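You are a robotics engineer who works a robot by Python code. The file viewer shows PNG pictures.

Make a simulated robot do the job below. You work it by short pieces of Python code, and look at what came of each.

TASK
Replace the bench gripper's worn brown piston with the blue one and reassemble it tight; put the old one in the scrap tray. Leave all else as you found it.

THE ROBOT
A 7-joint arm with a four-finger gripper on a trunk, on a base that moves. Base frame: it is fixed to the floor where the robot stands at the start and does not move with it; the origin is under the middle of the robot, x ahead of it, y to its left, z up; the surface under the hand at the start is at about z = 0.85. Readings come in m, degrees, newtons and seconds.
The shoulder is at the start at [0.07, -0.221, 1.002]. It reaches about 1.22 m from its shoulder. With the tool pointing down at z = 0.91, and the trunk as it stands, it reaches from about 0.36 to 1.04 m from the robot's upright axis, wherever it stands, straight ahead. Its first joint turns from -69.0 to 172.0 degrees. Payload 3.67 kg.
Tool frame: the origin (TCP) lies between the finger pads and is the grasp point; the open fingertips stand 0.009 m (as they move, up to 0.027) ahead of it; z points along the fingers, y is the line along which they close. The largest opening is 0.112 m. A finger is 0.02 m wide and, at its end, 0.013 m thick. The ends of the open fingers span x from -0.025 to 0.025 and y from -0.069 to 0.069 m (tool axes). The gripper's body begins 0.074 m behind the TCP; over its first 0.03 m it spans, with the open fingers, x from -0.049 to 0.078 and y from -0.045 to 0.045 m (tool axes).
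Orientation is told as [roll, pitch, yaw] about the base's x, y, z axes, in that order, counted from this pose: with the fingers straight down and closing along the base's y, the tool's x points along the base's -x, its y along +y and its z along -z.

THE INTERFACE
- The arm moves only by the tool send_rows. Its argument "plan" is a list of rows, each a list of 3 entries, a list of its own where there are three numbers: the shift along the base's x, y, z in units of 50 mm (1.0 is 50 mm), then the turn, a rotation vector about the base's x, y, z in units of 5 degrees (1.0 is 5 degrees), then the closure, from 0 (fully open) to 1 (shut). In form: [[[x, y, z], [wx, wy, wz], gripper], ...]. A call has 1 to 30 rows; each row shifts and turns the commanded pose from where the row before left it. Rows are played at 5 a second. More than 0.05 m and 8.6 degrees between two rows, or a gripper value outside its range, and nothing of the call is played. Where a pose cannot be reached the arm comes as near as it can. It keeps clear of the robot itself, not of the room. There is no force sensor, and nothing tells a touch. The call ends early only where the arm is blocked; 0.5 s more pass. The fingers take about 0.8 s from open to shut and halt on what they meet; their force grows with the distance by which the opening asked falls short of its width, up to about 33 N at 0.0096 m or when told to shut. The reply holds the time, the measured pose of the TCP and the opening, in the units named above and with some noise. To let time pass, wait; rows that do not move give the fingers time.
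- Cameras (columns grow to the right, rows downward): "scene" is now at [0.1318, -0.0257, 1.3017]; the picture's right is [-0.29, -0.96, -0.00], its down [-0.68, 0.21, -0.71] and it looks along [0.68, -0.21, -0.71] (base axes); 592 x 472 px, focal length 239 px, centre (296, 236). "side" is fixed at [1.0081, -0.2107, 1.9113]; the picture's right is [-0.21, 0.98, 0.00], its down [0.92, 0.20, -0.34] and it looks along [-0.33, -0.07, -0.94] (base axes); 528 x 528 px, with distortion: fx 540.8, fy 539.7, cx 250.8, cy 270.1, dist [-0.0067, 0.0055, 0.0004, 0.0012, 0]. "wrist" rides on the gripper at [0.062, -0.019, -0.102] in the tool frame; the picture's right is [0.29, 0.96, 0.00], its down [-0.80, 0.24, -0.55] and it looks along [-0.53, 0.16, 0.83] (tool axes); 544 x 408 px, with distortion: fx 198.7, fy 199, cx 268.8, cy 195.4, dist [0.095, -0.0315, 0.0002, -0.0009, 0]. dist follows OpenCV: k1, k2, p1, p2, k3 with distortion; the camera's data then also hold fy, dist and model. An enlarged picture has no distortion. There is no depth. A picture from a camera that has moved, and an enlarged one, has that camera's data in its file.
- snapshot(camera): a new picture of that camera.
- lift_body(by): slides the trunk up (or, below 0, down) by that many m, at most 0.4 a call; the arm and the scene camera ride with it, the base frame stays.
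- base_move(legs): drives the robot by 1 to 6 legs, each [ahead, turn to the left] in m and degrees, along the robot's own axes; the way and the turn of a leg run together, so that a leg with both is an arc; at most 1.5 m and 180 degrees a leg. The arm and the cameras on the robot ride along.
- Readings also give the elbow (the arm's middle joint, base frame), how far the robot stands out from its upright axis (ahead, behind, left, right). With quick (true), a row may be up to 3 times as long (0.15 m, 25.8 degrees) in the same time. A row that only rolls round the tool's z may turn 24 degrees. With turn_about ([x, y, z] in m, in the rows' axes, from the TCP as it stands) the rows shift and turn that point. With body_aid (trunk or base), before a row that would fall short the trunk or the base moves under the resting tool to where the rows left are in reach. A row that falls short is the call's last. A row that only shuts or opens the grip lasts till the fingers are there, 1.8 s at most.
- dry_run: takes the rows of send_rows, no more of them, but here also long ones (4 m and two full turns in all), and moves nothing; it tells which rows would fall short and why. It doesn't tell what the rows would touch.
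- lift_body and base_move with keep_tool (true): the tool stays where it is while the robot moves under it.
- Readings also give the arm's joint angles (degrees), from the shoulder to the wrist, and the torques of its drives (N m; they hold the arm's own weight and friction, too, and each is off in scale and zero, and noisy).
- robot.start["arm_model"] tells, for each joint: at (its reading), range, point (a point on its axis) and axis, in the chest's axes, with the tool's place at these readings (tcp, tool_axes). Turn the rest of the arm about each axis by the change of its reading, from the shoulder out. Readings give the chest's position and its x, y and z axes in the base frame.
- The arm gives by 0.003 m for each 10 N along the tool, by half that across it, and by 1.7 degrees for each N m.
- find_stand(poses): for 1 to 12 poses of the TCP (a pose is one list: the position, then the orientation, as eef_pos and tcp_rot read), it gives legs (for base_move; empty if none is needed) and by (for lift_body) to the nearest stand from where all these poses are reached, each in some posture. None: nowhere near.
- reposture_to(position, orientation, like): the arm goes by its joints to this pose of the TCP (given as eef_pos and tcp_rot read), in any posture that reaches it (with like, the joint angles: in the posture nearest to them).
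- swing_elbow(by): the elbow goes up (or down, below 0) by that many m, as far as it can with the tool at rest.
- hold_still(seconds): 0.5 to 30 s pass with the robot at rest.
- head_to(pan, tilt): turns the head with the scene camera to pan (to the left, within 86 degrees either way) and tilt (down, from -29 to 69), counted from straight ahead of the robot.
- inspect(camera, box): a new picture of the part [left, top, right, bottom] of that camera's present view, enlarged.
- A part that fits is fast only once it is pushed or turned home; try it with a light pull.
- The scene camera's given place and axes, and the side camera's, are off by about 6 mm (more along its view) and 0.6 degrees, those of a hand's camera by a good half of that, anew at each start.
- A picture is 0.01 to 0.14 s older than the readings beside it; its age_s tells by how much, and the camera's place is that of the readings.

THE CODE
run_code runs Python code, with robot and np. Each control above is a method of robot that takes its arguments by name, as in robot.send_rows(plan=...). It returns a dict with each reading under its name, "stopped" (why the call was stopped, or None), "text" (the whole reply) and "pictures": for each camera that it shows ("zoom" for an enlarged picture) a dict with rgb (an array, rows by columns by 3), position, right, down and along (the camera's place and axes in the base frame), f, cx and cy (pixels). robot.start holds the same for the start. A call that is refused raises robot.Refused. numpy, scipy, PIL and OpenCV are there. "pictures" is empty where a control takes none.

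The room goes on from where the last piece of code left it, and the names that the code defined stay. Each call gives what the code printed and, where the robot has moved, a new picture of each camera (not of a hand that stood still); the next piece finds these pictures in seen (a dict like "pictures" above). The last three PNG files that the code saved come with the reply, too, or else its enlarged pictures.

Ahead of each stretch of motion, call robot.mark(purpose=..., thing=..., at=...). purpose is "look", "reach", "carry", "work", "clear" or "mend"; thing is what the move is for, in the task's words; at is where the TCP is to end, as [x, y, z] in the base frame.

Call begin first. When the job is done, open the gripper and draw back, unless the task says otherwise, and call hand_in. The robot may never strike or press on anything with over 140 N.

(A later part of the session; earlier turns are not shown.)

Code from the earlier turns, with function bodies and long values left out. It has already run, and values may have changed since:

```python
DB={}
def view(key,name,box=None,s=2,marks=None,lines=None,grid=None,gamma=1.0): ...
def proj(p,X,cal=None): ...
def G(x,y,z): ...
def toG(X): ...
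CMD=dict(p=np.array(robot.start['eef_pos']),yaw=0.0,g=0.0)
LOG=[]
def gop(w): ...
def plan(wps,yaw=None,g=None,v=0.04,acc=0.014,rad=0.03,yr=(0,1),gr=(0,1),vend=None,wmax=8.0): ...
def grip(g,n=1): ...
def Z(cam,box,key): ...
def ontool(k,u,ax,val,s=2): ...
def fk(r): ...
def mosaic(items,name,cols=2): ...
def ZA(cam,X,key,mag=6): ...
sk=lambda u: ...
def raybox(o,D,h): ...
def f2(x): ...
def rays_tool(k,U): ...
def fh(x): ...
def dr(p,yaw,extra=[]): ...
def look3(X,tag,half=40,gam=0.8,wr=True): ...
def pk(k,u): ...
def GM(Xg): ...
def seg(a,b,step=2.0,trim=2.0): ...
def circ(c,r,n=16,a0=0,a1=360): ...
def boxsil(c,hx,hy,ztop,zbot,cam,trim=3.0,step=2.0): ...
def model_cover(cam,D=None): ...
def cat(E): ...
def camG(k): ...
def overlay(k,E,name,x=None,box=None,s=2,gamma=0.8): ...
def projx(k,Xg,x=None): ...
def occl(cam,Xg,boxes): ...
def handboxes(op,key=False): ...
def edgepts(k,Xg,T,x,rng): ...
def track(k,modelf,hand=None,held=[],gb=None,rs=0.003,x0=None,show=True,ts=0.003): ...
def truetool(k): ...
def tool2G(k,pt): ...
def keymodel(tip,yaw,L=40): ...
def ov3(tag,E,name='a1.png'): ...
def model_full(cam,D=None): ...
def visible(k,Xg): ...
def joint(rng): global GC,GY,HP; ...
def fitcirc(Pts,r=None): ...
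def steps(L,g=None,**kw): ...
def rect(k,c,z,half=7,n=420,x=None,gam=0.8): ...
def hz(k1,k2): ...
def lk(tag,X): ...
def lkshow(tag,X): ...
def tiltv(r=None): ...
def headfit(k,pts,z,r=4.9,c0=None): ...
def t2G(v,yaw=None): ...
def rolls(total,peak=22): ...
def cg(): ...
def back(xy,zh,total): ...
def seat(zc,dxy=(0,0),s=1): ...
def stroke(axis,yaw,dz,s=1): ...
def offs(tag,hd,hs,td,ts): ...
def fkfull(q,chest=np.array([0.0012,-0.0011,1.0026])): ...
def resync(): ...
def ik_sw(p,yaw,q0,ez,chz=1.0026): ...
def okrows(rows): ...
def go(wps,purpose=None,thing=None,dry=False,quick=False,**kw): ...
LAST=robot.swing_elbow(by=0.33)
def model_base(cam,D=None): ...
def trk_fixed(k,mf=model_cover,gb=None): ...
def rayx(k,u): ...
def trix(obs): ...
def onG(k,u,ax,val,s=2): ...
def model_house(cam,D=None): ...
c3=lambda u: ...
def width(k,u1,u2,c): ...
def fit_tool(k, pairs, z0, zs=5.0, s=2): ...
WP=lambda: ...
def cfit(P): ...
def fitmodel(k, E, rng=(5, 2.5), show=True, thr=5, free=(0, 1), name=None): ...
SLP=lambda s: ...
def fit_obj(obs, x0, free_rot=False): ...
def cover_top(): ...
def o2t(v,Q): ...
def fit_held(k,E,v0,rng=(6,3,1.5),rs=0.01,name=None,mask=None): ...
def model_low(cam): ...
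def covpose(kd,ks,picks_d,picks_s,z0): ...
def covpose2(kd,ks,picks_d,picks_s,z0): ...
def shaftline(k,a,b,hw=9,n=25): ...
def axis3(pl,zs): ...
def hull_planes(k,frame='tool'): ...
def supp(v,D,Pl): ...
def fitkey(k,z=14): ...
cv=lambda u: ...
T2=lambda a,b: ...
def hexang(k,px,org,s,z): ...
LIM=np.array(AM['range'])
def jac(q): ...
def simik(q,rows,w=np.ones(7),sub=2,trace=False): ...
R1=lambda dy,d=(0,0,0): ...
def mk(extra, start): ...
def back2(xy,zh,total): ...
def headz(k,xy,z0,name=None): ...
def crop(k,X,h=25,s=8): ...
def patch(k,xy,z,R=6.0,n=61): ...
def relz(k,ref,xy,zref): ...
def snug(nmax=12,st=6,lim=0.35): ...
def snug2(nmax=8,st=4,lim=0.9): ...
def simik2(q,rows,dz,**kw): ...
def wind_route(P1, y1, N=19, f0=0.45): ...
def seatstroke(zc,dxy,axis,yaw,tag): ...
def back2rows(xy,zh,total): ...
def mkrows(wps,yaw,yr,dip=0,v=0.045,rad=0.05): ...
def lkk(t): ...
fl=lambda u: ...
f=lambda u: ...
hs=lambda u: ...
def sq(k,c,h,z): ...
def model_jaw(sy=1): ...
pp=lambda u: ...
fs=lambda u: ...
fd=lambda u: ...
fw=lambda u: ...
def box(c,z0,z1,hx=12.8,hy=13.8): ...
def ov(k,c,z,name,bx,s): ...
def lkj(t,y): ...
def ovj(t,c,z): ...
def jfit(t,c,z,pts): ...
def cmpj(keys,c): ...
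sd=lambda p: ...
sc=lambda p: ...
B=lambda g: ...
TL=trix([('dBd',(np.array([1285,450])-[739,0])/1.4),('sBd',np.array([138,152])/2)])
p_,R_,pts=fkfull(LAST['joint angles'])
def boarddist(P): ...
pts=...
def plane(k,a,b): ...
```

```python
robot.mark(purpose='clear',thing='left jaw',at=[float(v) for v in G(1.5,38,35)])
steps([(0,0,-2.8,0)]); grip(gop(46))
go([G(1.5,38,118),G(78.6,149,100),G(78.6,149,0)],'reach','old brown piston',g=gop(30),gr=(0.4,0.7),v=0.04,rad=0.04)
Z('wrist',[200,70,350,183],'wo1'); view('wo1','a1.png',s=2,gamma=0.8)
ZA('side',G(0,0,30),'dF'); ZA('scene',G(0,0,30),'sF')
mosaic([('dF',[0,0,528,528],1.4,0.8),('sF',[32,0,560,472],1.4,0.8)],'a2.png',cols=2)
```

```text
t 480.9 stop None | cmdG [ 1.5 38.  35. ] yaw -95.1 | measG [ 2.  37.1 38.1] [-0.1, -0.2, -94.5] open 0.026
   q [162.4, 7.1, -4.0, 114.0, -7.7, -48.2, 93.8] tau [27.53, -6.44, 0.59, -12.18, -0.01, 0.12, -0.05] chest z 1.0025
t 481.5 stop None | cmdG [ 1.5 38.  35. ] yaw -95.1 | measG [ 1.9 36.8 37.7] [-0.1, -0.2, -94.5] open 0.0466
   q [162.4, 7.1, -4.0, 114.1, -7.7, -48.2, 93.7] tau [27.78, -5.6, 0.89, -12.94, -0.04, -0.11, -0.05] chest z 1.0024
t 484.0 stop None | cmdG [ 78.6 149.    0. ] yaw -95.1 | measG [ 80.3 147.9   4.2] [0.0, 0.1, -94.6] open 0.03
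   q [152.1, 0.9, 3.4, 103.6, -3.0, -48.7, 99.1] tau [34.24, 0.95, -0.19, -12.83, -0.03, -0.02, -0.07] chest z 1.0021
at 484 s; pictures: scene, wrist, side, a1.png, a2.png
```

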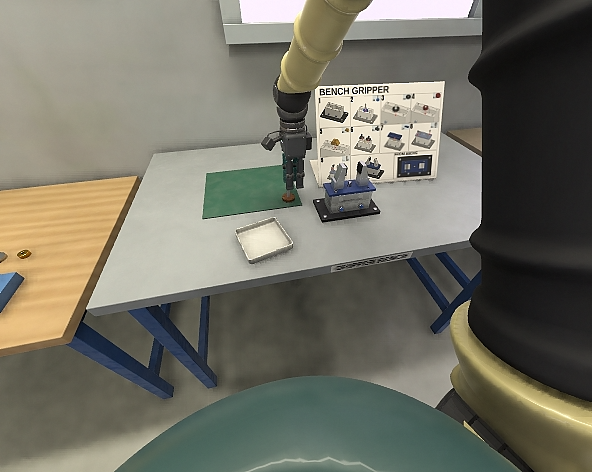

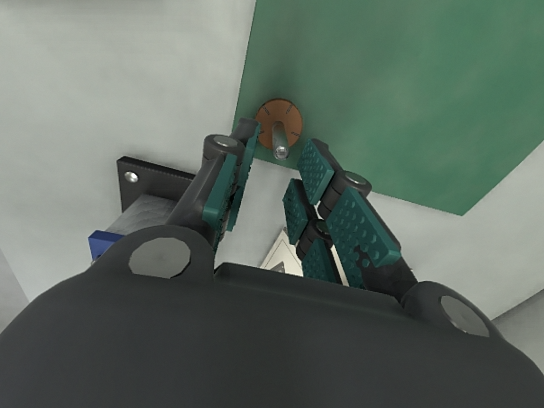

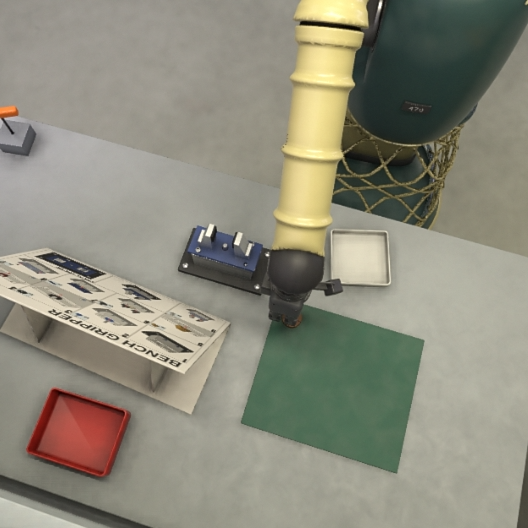

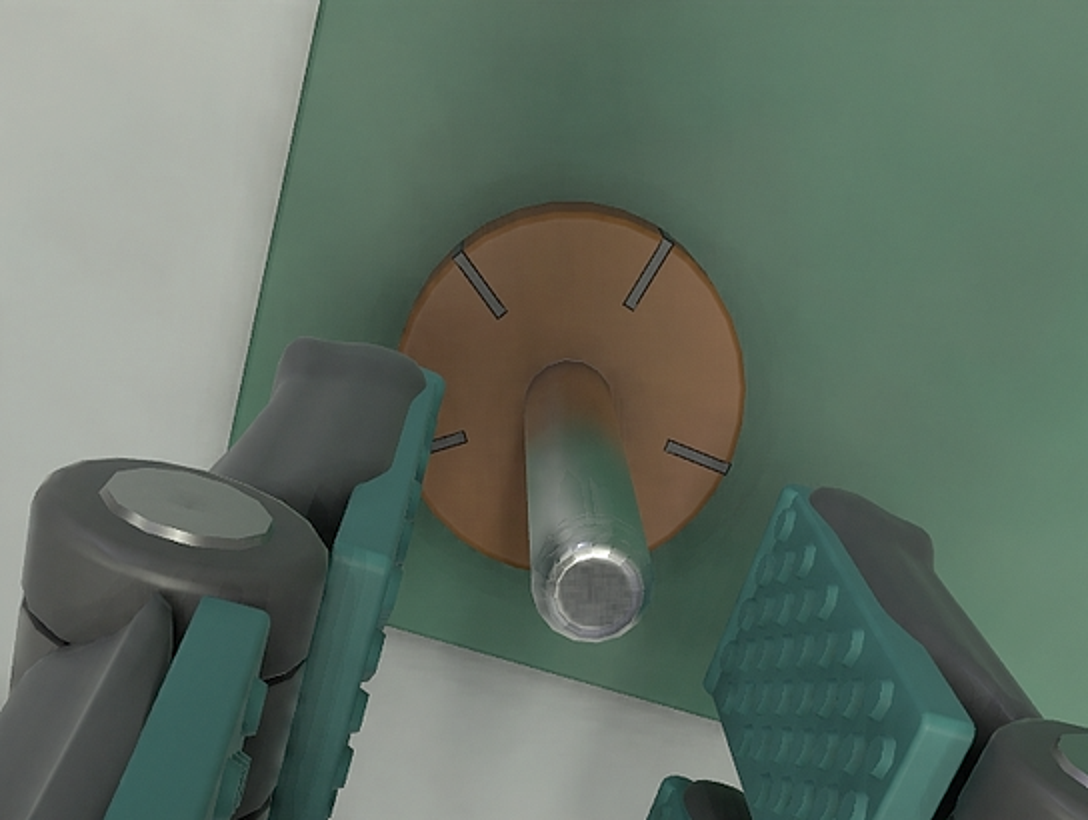

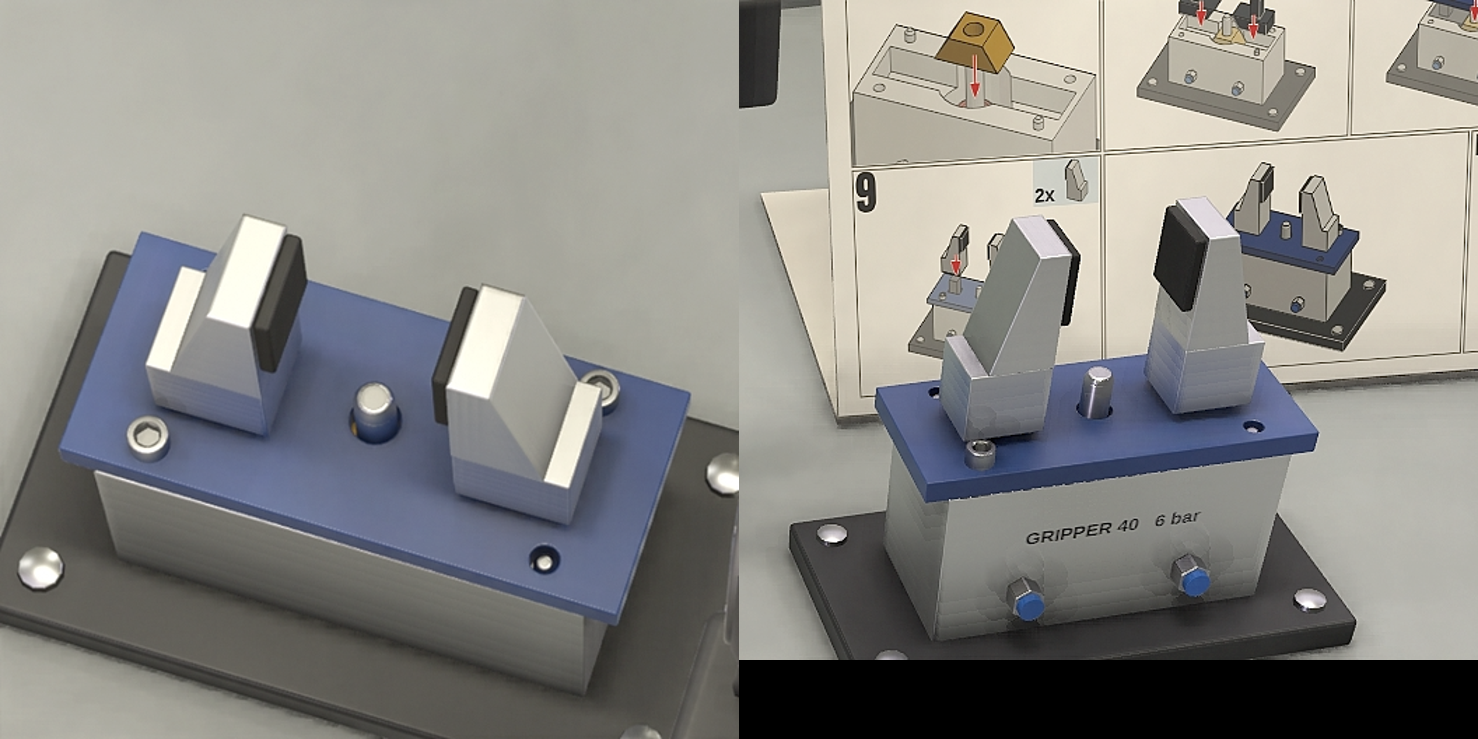

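```python
print('rod in tool',ontool('wo1',(596,592),2,10.5), 'disc centre',ontool('wo1',(571,392),2,70))
f=lambda u:np.array(u)/1.4; hs=lambda u:(np.array(u)-[739,0])/1.4+[32,0]
print('R top',[np.round(trix([('dF',f(a)),('sF',hs(b))]),1) for a,b in [((243,214),(1239,234)),((286,226),(1207,238)),((251,328),(1175,199)),((208,316),(1205,196))]])
print('L top',[np.round(trix([('dF',f(a)),('sF',hs(b))]),1) for a,b in [((481,284),(1072,255)),((525,296),(1040,259)),((490,400),(1013,218)),((446,388),(1044,215))]])
```

```text
rod in tool [16.6628 -0.0922 10.5   ] disc centre [17.3088  0.1665 70.    ]
R top [array([-12.8, -31.8,  67. ]), array([-12.7, -21.6,  67. ]), array([ 12.5, -21.4,  67.2]), array([ 12.5, -31.4,  67. ])]
L top [array([-12.6,  22.9,  66.5]), array([-12.7,  33. ,  66.5]), array([12.9, 32.9, 66.8]), array([12.9, 22.8, 66.6])]
at 484 s; pictures: none, as the robot has not moved
```

```python
ks=list(DB.keys())
print([(k,tuple(np.round(toG(DB[k]['cmd']['p'])).astype(int).tolist())) for k in ks[60:] if DB[k].get('cam')=='side' and 'cmd' in DB[k] and DB[k]['f']>2000 and 60<proj(k,G(0,0,0))[0]<470 and 60<proj(k,G(0,0,0))[1]<470 and abs(toG(DB[k]['cmd']['p'])[1])>70])
it=[]
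for k in ['d0','dP','dF']:
    u=np.round(proj(k,G(0,0,2))).astype(int); it.append((k,[u[0]-35,u[1]-35,u[0]+35,u[1]+35],7,0.6))
mosaic(it,'a2.png',cols=3)
```

```text
[('dF', (79, 149, 0)), ('dP', (-130, -535, 51)), ('d4', (170, 195, -50)), ('d5', (75, 315, -25)), ('dl6', (75, 410, -20)), ('dc7', (170, 195, -44)), ('dc12', (-134, -535, 111))]
at 484 s; pictures: a2.png
```

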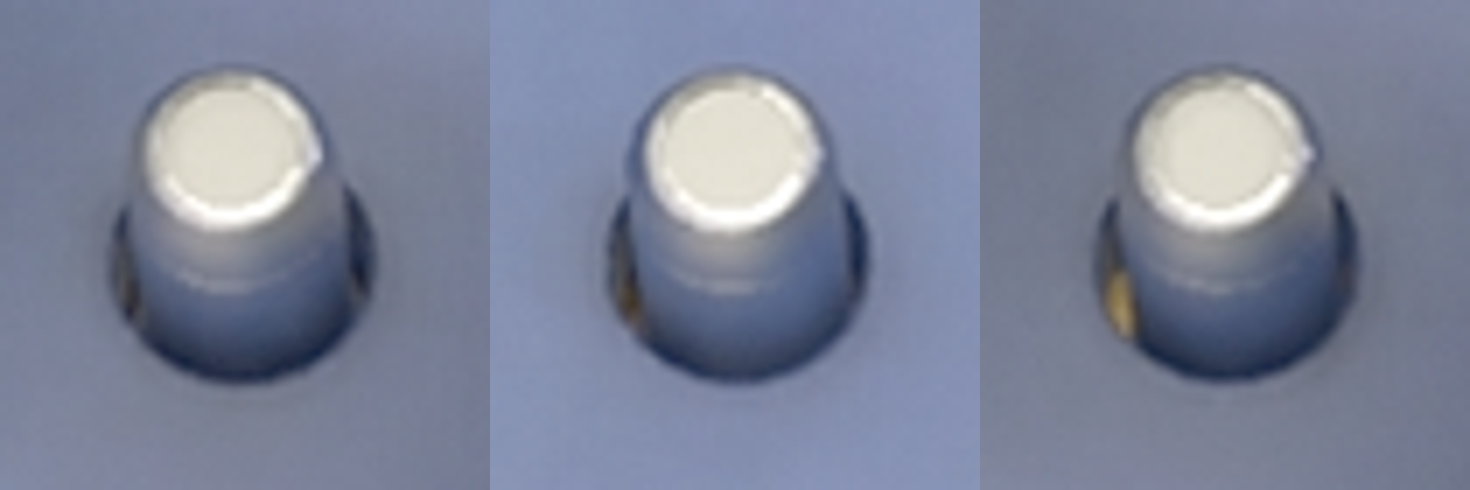

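```python
it=[]
for k in ['d4','dc7']:
    u=np.round(proj(k,G(0,0,-8))).astype(int); it.append((k,[u[0]-230,u[1]-130,u[0]+230,u[1]+120],3,0.7))
mosaic(it,'a2.png',cols=1)
```

```text
at 484 s; pictures: a2.png
```

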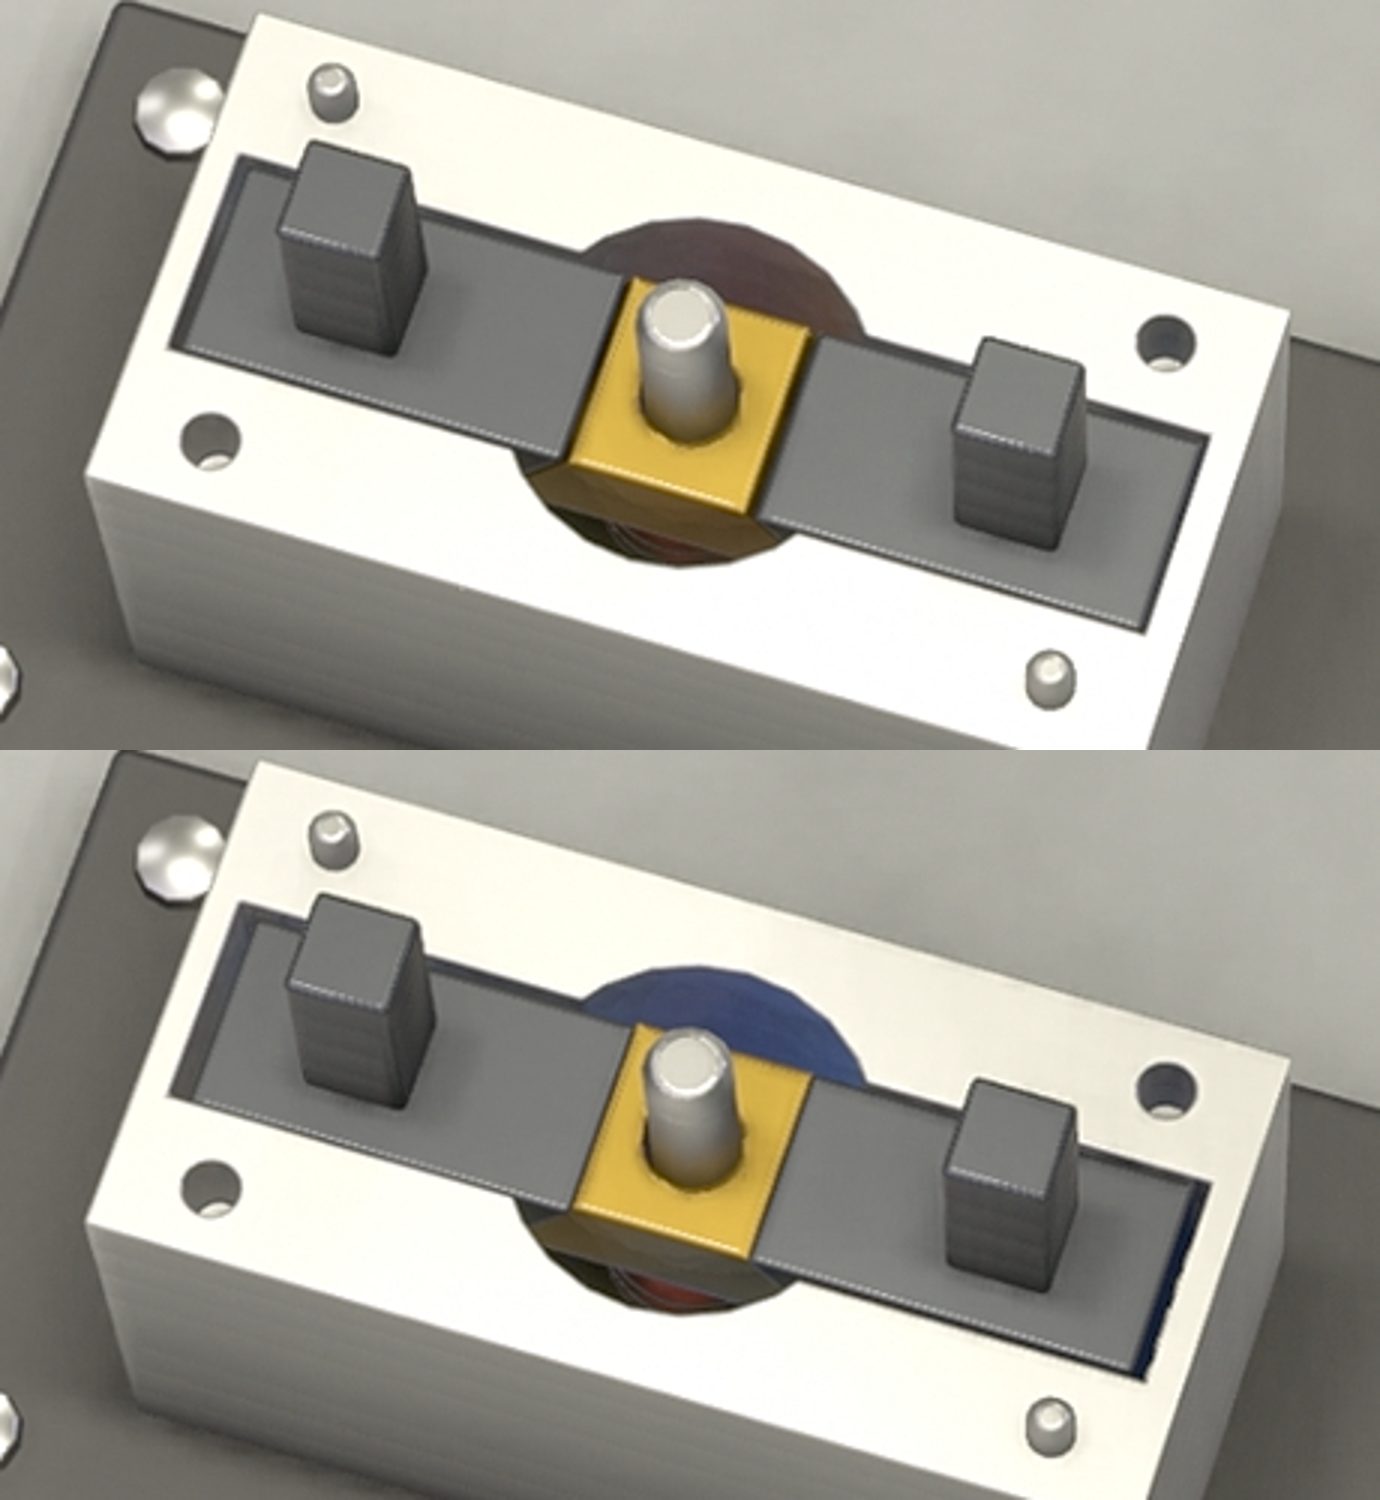

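```python
go([G(78.6,149,70),G(40,60,118),G(0.9,-35.5,118),G(0.9,-35.5,38)],'mend','right jaw',g=gop(46),gr=(0.15,0.4),v=0.04,rad=0.035)
Z('wrist',[190,100,370,235],'wn1'); view('wn1','a1.png',s=2.4,gamma=0.8)
```

```text
t 486.7 stop None | cmdG [  0.9 -35.5  38. ] yaw -95.1 | measG [  2.2 -35.   41.4] [0.1, -0.1, -94.5] open 0.0465
   q [163.5, 11.8, -8.9, 112.9, -11.6, -49.3, 90.2] tau [27.03, -11.54, 1.93, -12.85, -0.02, 0.1, 0.02] chest z 1.0024
at 487 s; pictures: scene, wrist, side, a1.png
```

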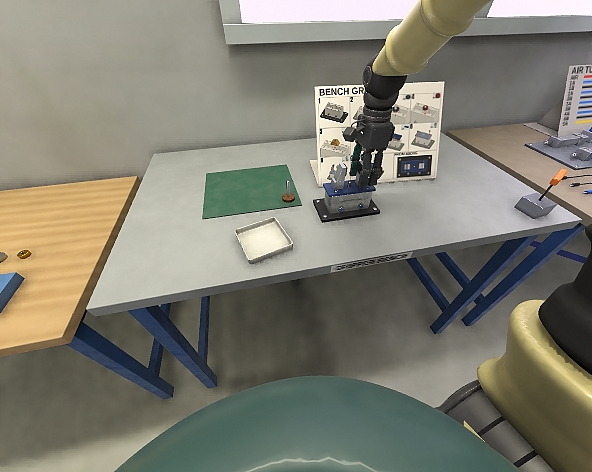

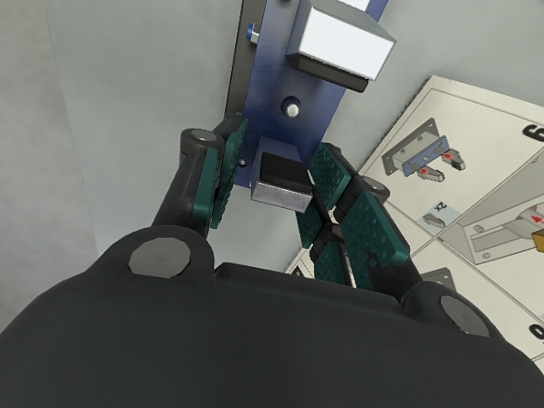

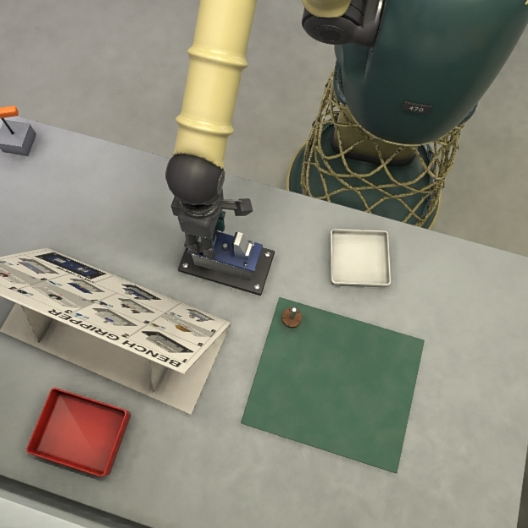

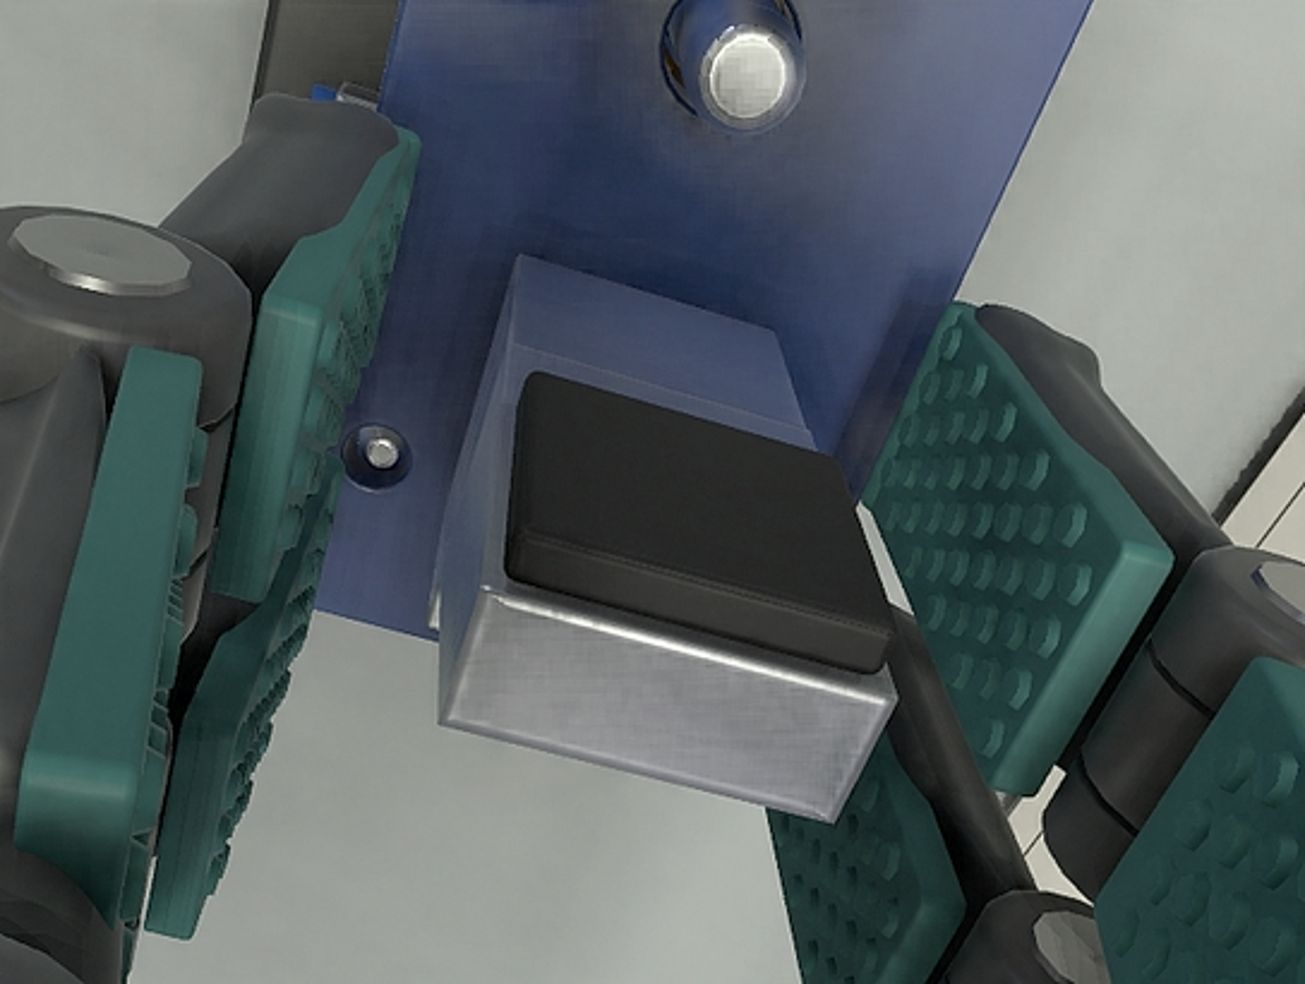

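```python
robot.mark(purpose='mend',thing='right jaw',at=[float(v) for v in G(1.1,-37.3,37.5)])
grip(gop(22.5))
steps([(0.1,-0.9,-0.3,0),(0.1,-0.9,-0.2,0)])
lkj('n2',-37); cmpj(['s0','sj12','sn2'],(0.2,-37.0))
```

```text
t 487.3 stop None | cmdG [  0.9 -35.5  38. ] yaw -95.1 | measG [  2.7 -35.3  41.1] [0.1, -0.1, -94.5] open 0.0261
   q [163.5, 11.9, -8.9, 112.9, -11.6, -49.2, 90.2] tau [27.4, -10.62, 2.22, -12.62, -0.09, 0.08, -0.04] chest z 1.0024
t 488.1 stop None | cmdG [  1.1 -37.3  37.5] yaw -95.1 | measG [  2.4 -38.5  41.4] [0.1, -0.1, -94.5] open 0.0261
   q [163.5, 12.0, -9.1, 112.9, -11.7, -49.2, 90.0] tau [27.04, -10.79, 1.61, -12.79, -0.14, -0.13, -0.04] chest z 1.0024
sn2 [-0.08 -0.04  0.18] [0. 0. 0.] 230 270 0.2
at 488 s; pictures: scene, wrist, side, a2.png
```

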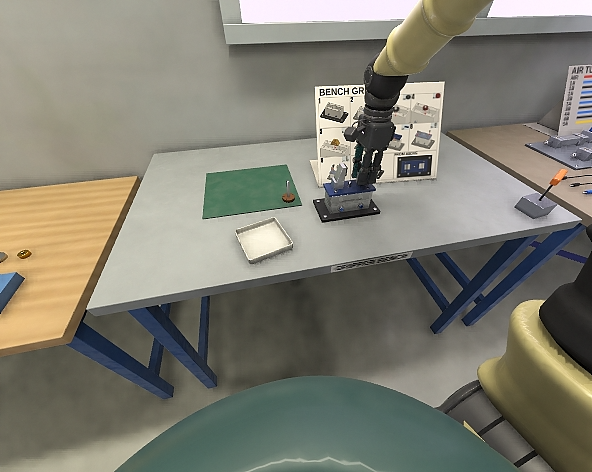

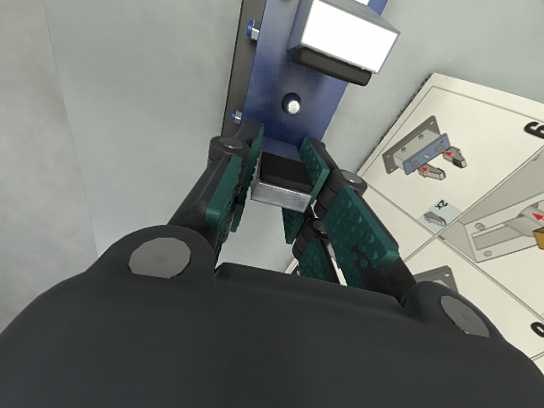

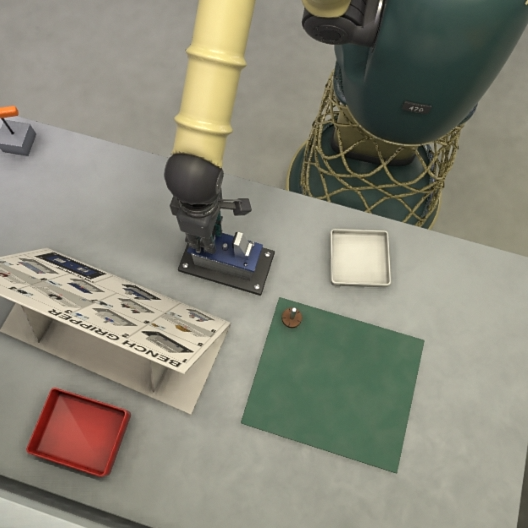

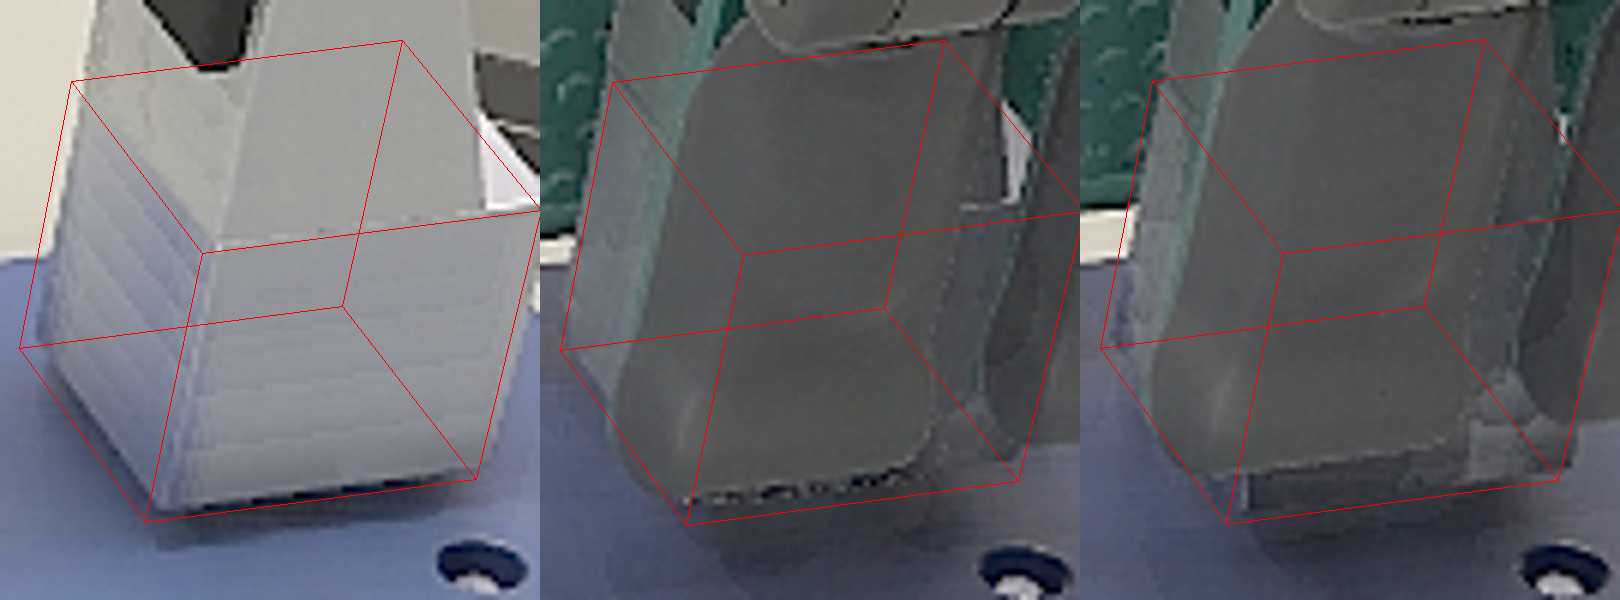

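```python
robot.mark(purpose='clear',thing='right jaw',at=[float(v) for v in G(1.1,-37.3,37.5)])
grip(gop(46))
go([G(1.1,-37.3,120),G(45,70,120),G(78.6,149.5,85),G(78.6,149.5,-1)],'reach','old brown piston',g=gop(26),gr=(0.55,0.8),v=0.04,rad=0.035)
Z('wrist',[200,70,350,183],'wo2')
grip(1.0)
Z('wrist',[200,70,350,183],'wo3'); mosaic([('wo2',[0,0,544,408],1.4,0.8),('wo3',[0,0,544,408],1.4,0.8)],'a1.png')
ZA('side',G(0,0,30),'dF2'); ZA('scene',G(0,0,30),'sF2')
mosaic([('dF2',[0,0,528,528],1.4,0.8),('sF2',[32,0,560,472],1.4,0.8)],'a2.png',cols=2)
```

```text
t 488.9 stop None | cmdG [  1.1 -37.3  37.5] yaw -95.1 | measG [  2.1 -37.   39.9] [0.1, 0.0, -94.5] open 0.046
   q [163.5, 12.1, -9.1, 112.9, -11.7, -49.2, 90.0] tau [26.7, -11.95, 1.98, -12.97, -0.01, 0.01, -0.02] chest z 1.0024
t 491.8 stop None | cmdG [ 78.6 149.5  -1. ] yaw -95.1 | measG [ 78.9 148.    3.3] [-0.1, 0.2, -94.6] open 0.0259
   q [152.1, 0.8, 3.4, 103.5, -2.9, -48.8, 99.1] tau [35.09, 0.98, 0.33, -12.99, -0.04, 0.04, -0.06] chest z 1.001
t 492.3 stop None | cmdG [ 78.6 149.5  -1. ] yaw -95.1 | measG [ 79.  147.8   2.9] [-0.1, 0.2, -94.6] open 0.01
   q [152.1, 0.9, 3.4, 103.5, -2.9, -48.8, 99.1] tau [35.22, 0.02, 0.16, -13.01, 0.01, 0.04, -0.01] chest z 1.001
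at 492 s; pictures: scene, wrist, side, a1.png, a2.png
```

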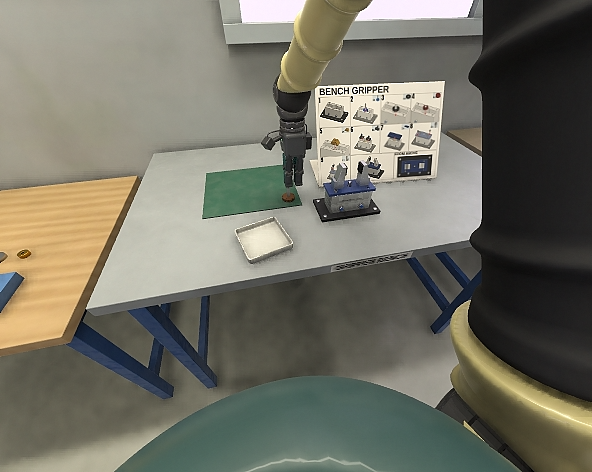

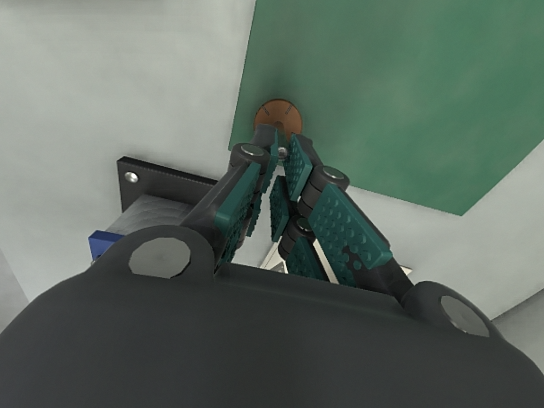

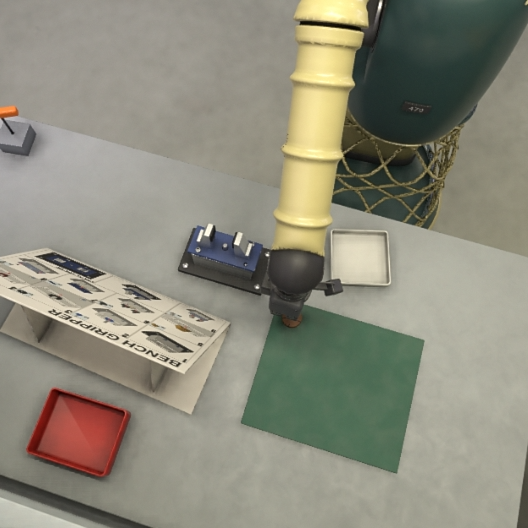

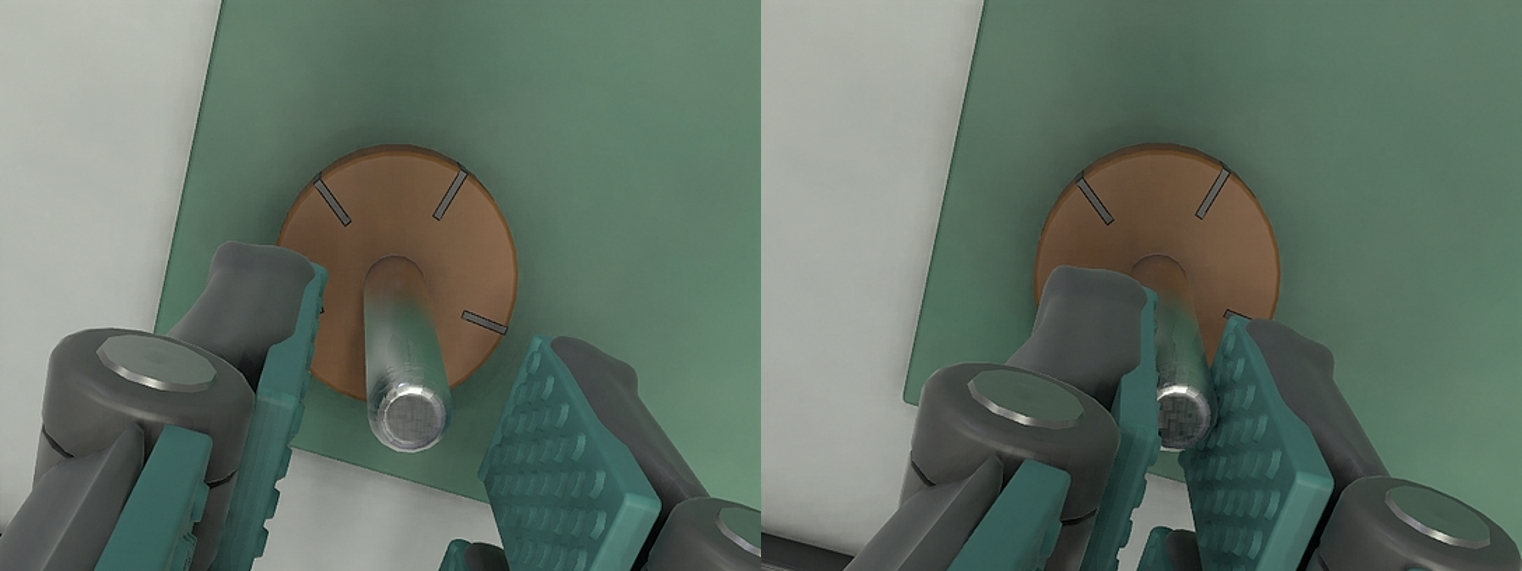

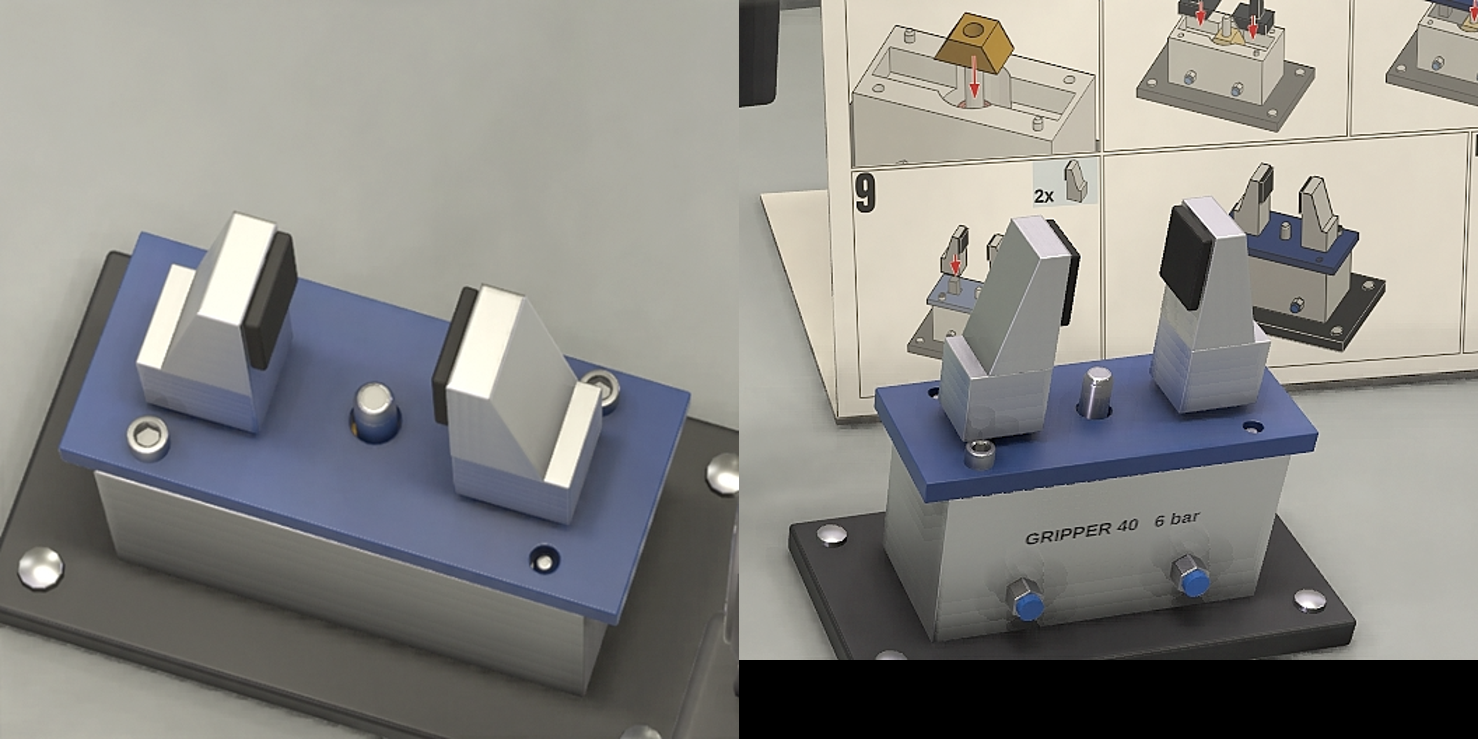

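```python
robot.mark(purpose='carry',thing='old brown piston',at=[1.012,-0.515,0.932])
def other(r):
    global LAST; LAST=r; LOG.append((dict(CMD),{k:v for k,v in r.items() if k!='pictures'}))
    print(r['t'],r['stopped'],r['eef_pos'],r['tcp_rot'],r['opening'],r['joint angles'],r['robot x, y, heading'],r['chest position'])
other(robot.lift_body(by=0.15))
if LAST['stopped'] is None and LAST['opening']>0.008:
    other(robot.base_move(legs=[[0.10,0]]))
```

```text
494.7 None [0.7275, -0.1979, 1.0826] [-0.1, 0.2, -94.6] 0.01 [152.1, 0.8, 3.3, 103.6, -2.7, -48.7, 98.9] [0.0017, -0.0014, 0.2] [0.0006, -0.0006, 1.1513]
496.5 None [0.8279, -0.1959, 1.0819] [0.1, 0.0, -94.6] 0.01 [152.2, 0.6, 3.2, 103.6, -2.7, -48.5, 99.0] [0.0975, -0.002, 0.1] [0.1007, -0.0002, 1.1525]
at 496 s; pictures: scene, wrist, side
```

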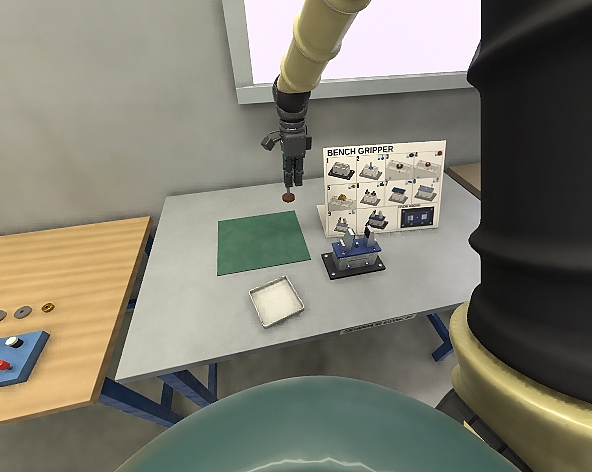

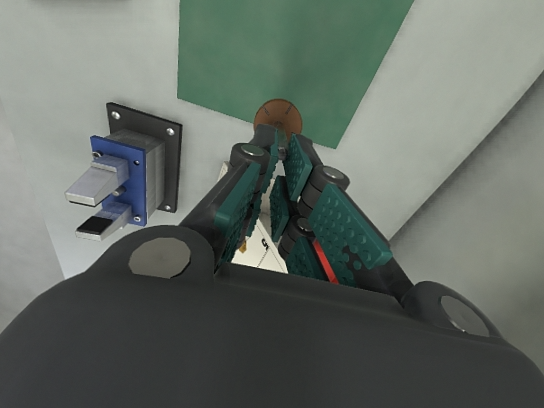

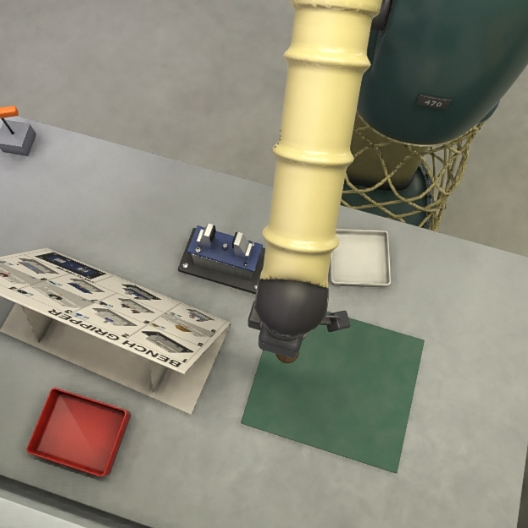

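```python
CMD['p']=CMD['p']+np.array([0.1004,0.002,0.1495]); print(CMD)
Z('scene',[0,0,592,472],'sAll2'); view('sAll2','a1.png',box=[200,40,500,280],s=4)
ch=np.array(LAST['chest position'])
def clear(rows):
    T=simik(LAST['joint angles'],rows,trace=True); out=[]
    for q in T:
        p,R,pts=fkfull(q,ch); pts=np.array(pts)
        fa=pts[3]+(pts[5]-pts[3])*np.linspace(0,1,40)[:,None]
        hb=np.array([[x,y,z] for x in(-.068,0,.05) for y in(-.048,0,.048) for z in(-.16,-.13,-.10,-.074)]+[[.09,-.019+s,z] for s in(-.025,.025) for z in(-.13,-.09)]+[[x,y,z] for x in(-.028,.028) for y in(-.04,.04) for z in(-.05,0,.03)]+[[.016+a,b,.08] for a in(-.02,.02) for b in(-.02,.02)])
        H=p+hb@R.T; w=pts[5]
        xs=1.134+(w[1]+0.10)*0.079
        out.append(np.r_[p,boarddist(fa).min()-0.043,boarddist(H).min(),xs-w[0]-0.047,q])
    return np.array(out)
wps=[(0.93,-0.20,1.04),(1.008,-0.25,1.01),(1.012,-0.40,1.0),(1.012,-0.517,0.99),(1.012,-0.517,0.955)]
rows=plan(wps,v=0.03,acc=0.01,rad=0.05)
np.set_printoptions(linewidth=200); print(np.round(clear(rows),3)); print(robot.dry_run(plan=rows)['text'])
```

```text
{'p': array([ 0.8283, -0.1932,  1.0783]), 'yaw': -95.10000000000001, 'g': 1.0}
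[[  0.836  -0.198   1.082   0.197   0.077   0.244 151.471   0.612   3.163 102.708  -2.726 -48.663  98.948]
 [  0.852  -0.199   1.077   0.188   0.068   0.228 149.701   0.642   3.081 100.499  -2.787 -49.102  98.821]
 [  0.877  -0.2     1.067   0.174   0.061   0.203 146.885   0.691   2.968  96.865  -2.872 -49.921  98.617]
 [  0.904  -0.203   1.057   0.162   0.058   0.175 143.748   0.816   2.819  92.647  -2.986 -51.002  98.33 ]
 [  0.931  -0.21    1.047   0.15    0.051   0.148 140.65    1.191   2.543  88.316  -3.197 -52.236  97.829]
 [  0.957  -0.221   1.037   0.141   0.041   0.121 137.64    1.831   2.173  83.947  -3.489 -53.595  97.102]
 [  0.981  -0.237   1.028   0.133   0.033   0.096 134.794   2.739   1.741  79.657  -3.847 -55.026  96.146]
 [  0.999  -0.258   1.02    0.125   0.036   0.076 132.461   4.049   1.185  76.028  -4.316 -56.287  94.864]
 [  1.009  -0.286   1.015   0.116   0.049   0.064 131.048   5.722   0.499  73.731  -4.893 -57.101  93.32 ]
 [  1.011  -0.315   1.012   0.11    0.055   0.06  130.518   7.551  -0.274  72.722  -5.527 -57.464  91.698]
 [  1.012  -0.345   1.011   0.109   0.056   0.056 130.097   9.391  -1.028  71.776  -6.151 -57.834  90.063]
 [  1.013  -0.374   1.009   0.109   0.059   0.053 129.601  11.223  -1.732  70.608  -6.747 -58.315  88.414]
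 [  1.013  -0.404   1.006   0.109   0.063   0.051 129.034  13.049  -2.381  69.249  -7.31  -58.884  86.748]
 [  1.013  -0.433   1.004   0.109   0.069   0.048 128.388  14.866  -2.969  67.695  -7.836 -59.542  85.064]
 [  1.014  -0.463   1.002   0.109   0.075   0.046 127.653  16.673  -3.488  65.932  -8.321 -60.296  83.359]
 [  1.014  -0.492   0.997   0.106   0.08    0.043 126.701  18.464  -3.904  63.961  -8.749 -61.033  81.644]
 [  1.014  -0.515   0.984   0.096   0.083   0.041 125.289  19.914  -4.074  62.395  -9.015 -60.985  80.292]
 [  1.014  -0.521   0.968   0.084   0.085   0.041 124.173  20.387  -3.991  62.088  -9.044 -60.151  79.918]
 [  1.014  -0.521   0.962   0.078   0.084   0.041 123.734  20.454  -3.923  62.132  -9.026 -59.683  79.895]]
every row is in reach
at 496 s; pictures: scene, wrist, side, a1.png
```

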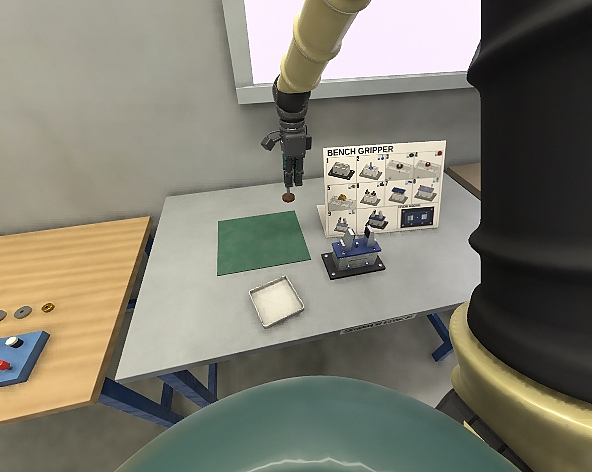

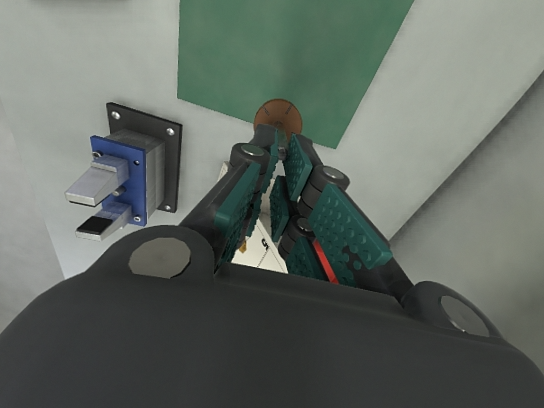

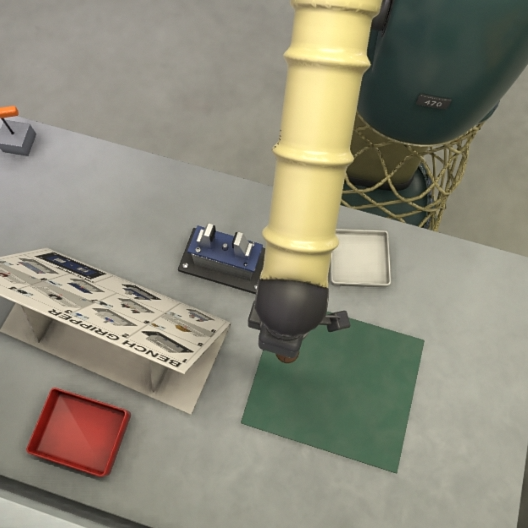

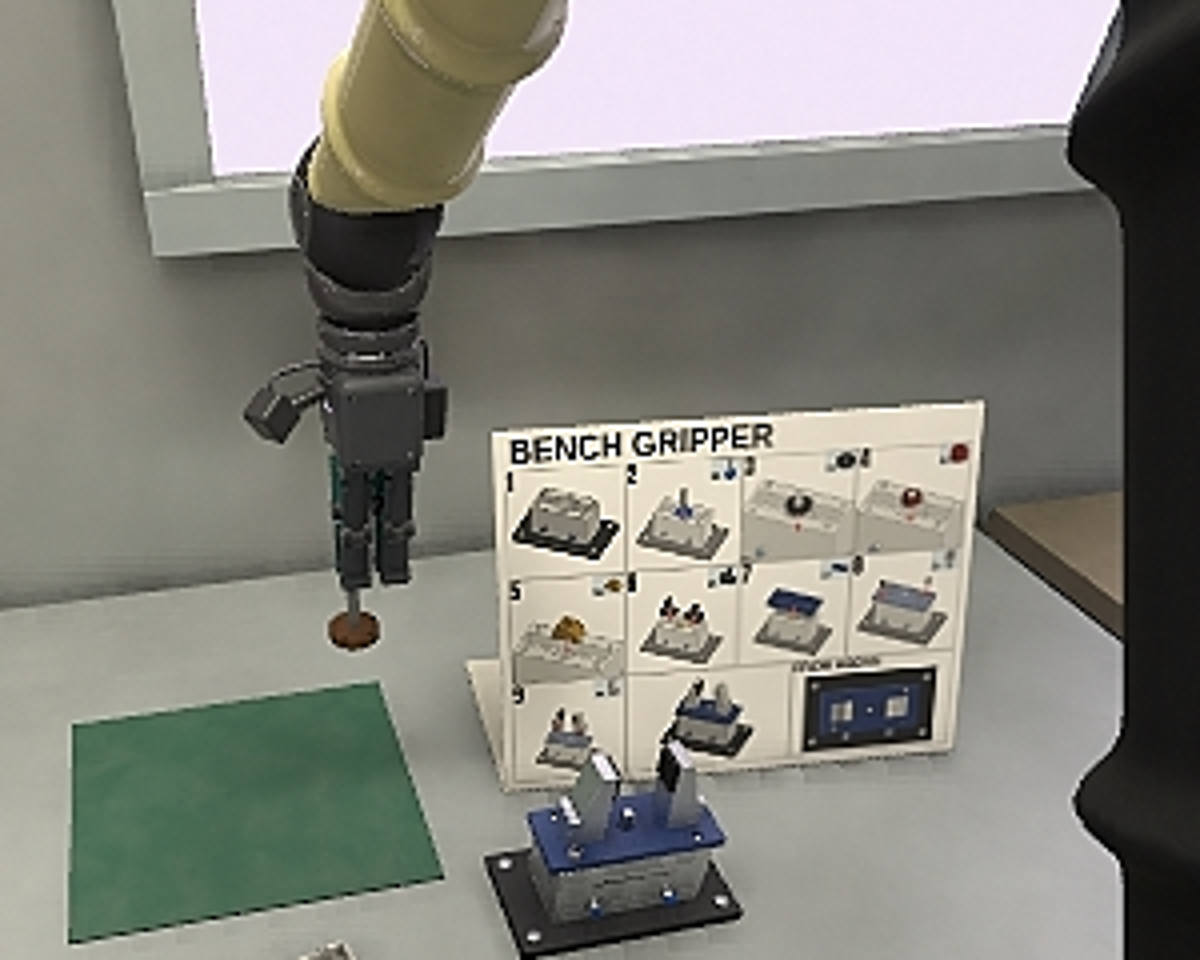

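```python
c4=lambda u:np.array(u)/4+[200,40]
for n,a,b in [('sill top',(447,47),(146,195)),('sill bottom',(452,88),(155,257)),('board TL',(629,172),(490,433)),('board TR',(890,162),(986,400))]:
    print(n,B(trix([('sAll',np.array(a)/2),('sAll2',c4(b))])))
wps=[(0.96,-0.185,1.035),(1.018,-0.245,1.01),(1.014,-0.40,1.0),(1.010,-0.515,0.99),(1.010,-0.515,0.952)]
rows=plan(wps,v=0.03,acc=0.01,rad=0.05)
C=clear(rows); print(C[:,3:6].min(0)); print(robot.dry_run(plan=rows)['text'])
```

```text
sill top [ 1.115  -0.1009  1.2527]
sill bottom [ 1.1345 -0.1008  1.2023]
board TL [ 0.9044 -0.3214  1.1177]
board TR [ 0.8389 -0.7425  1.1146]
[0.0752 0.0487 0.0431]
every row is in reach
at 496 s; pictures: scene, wrist, side
```

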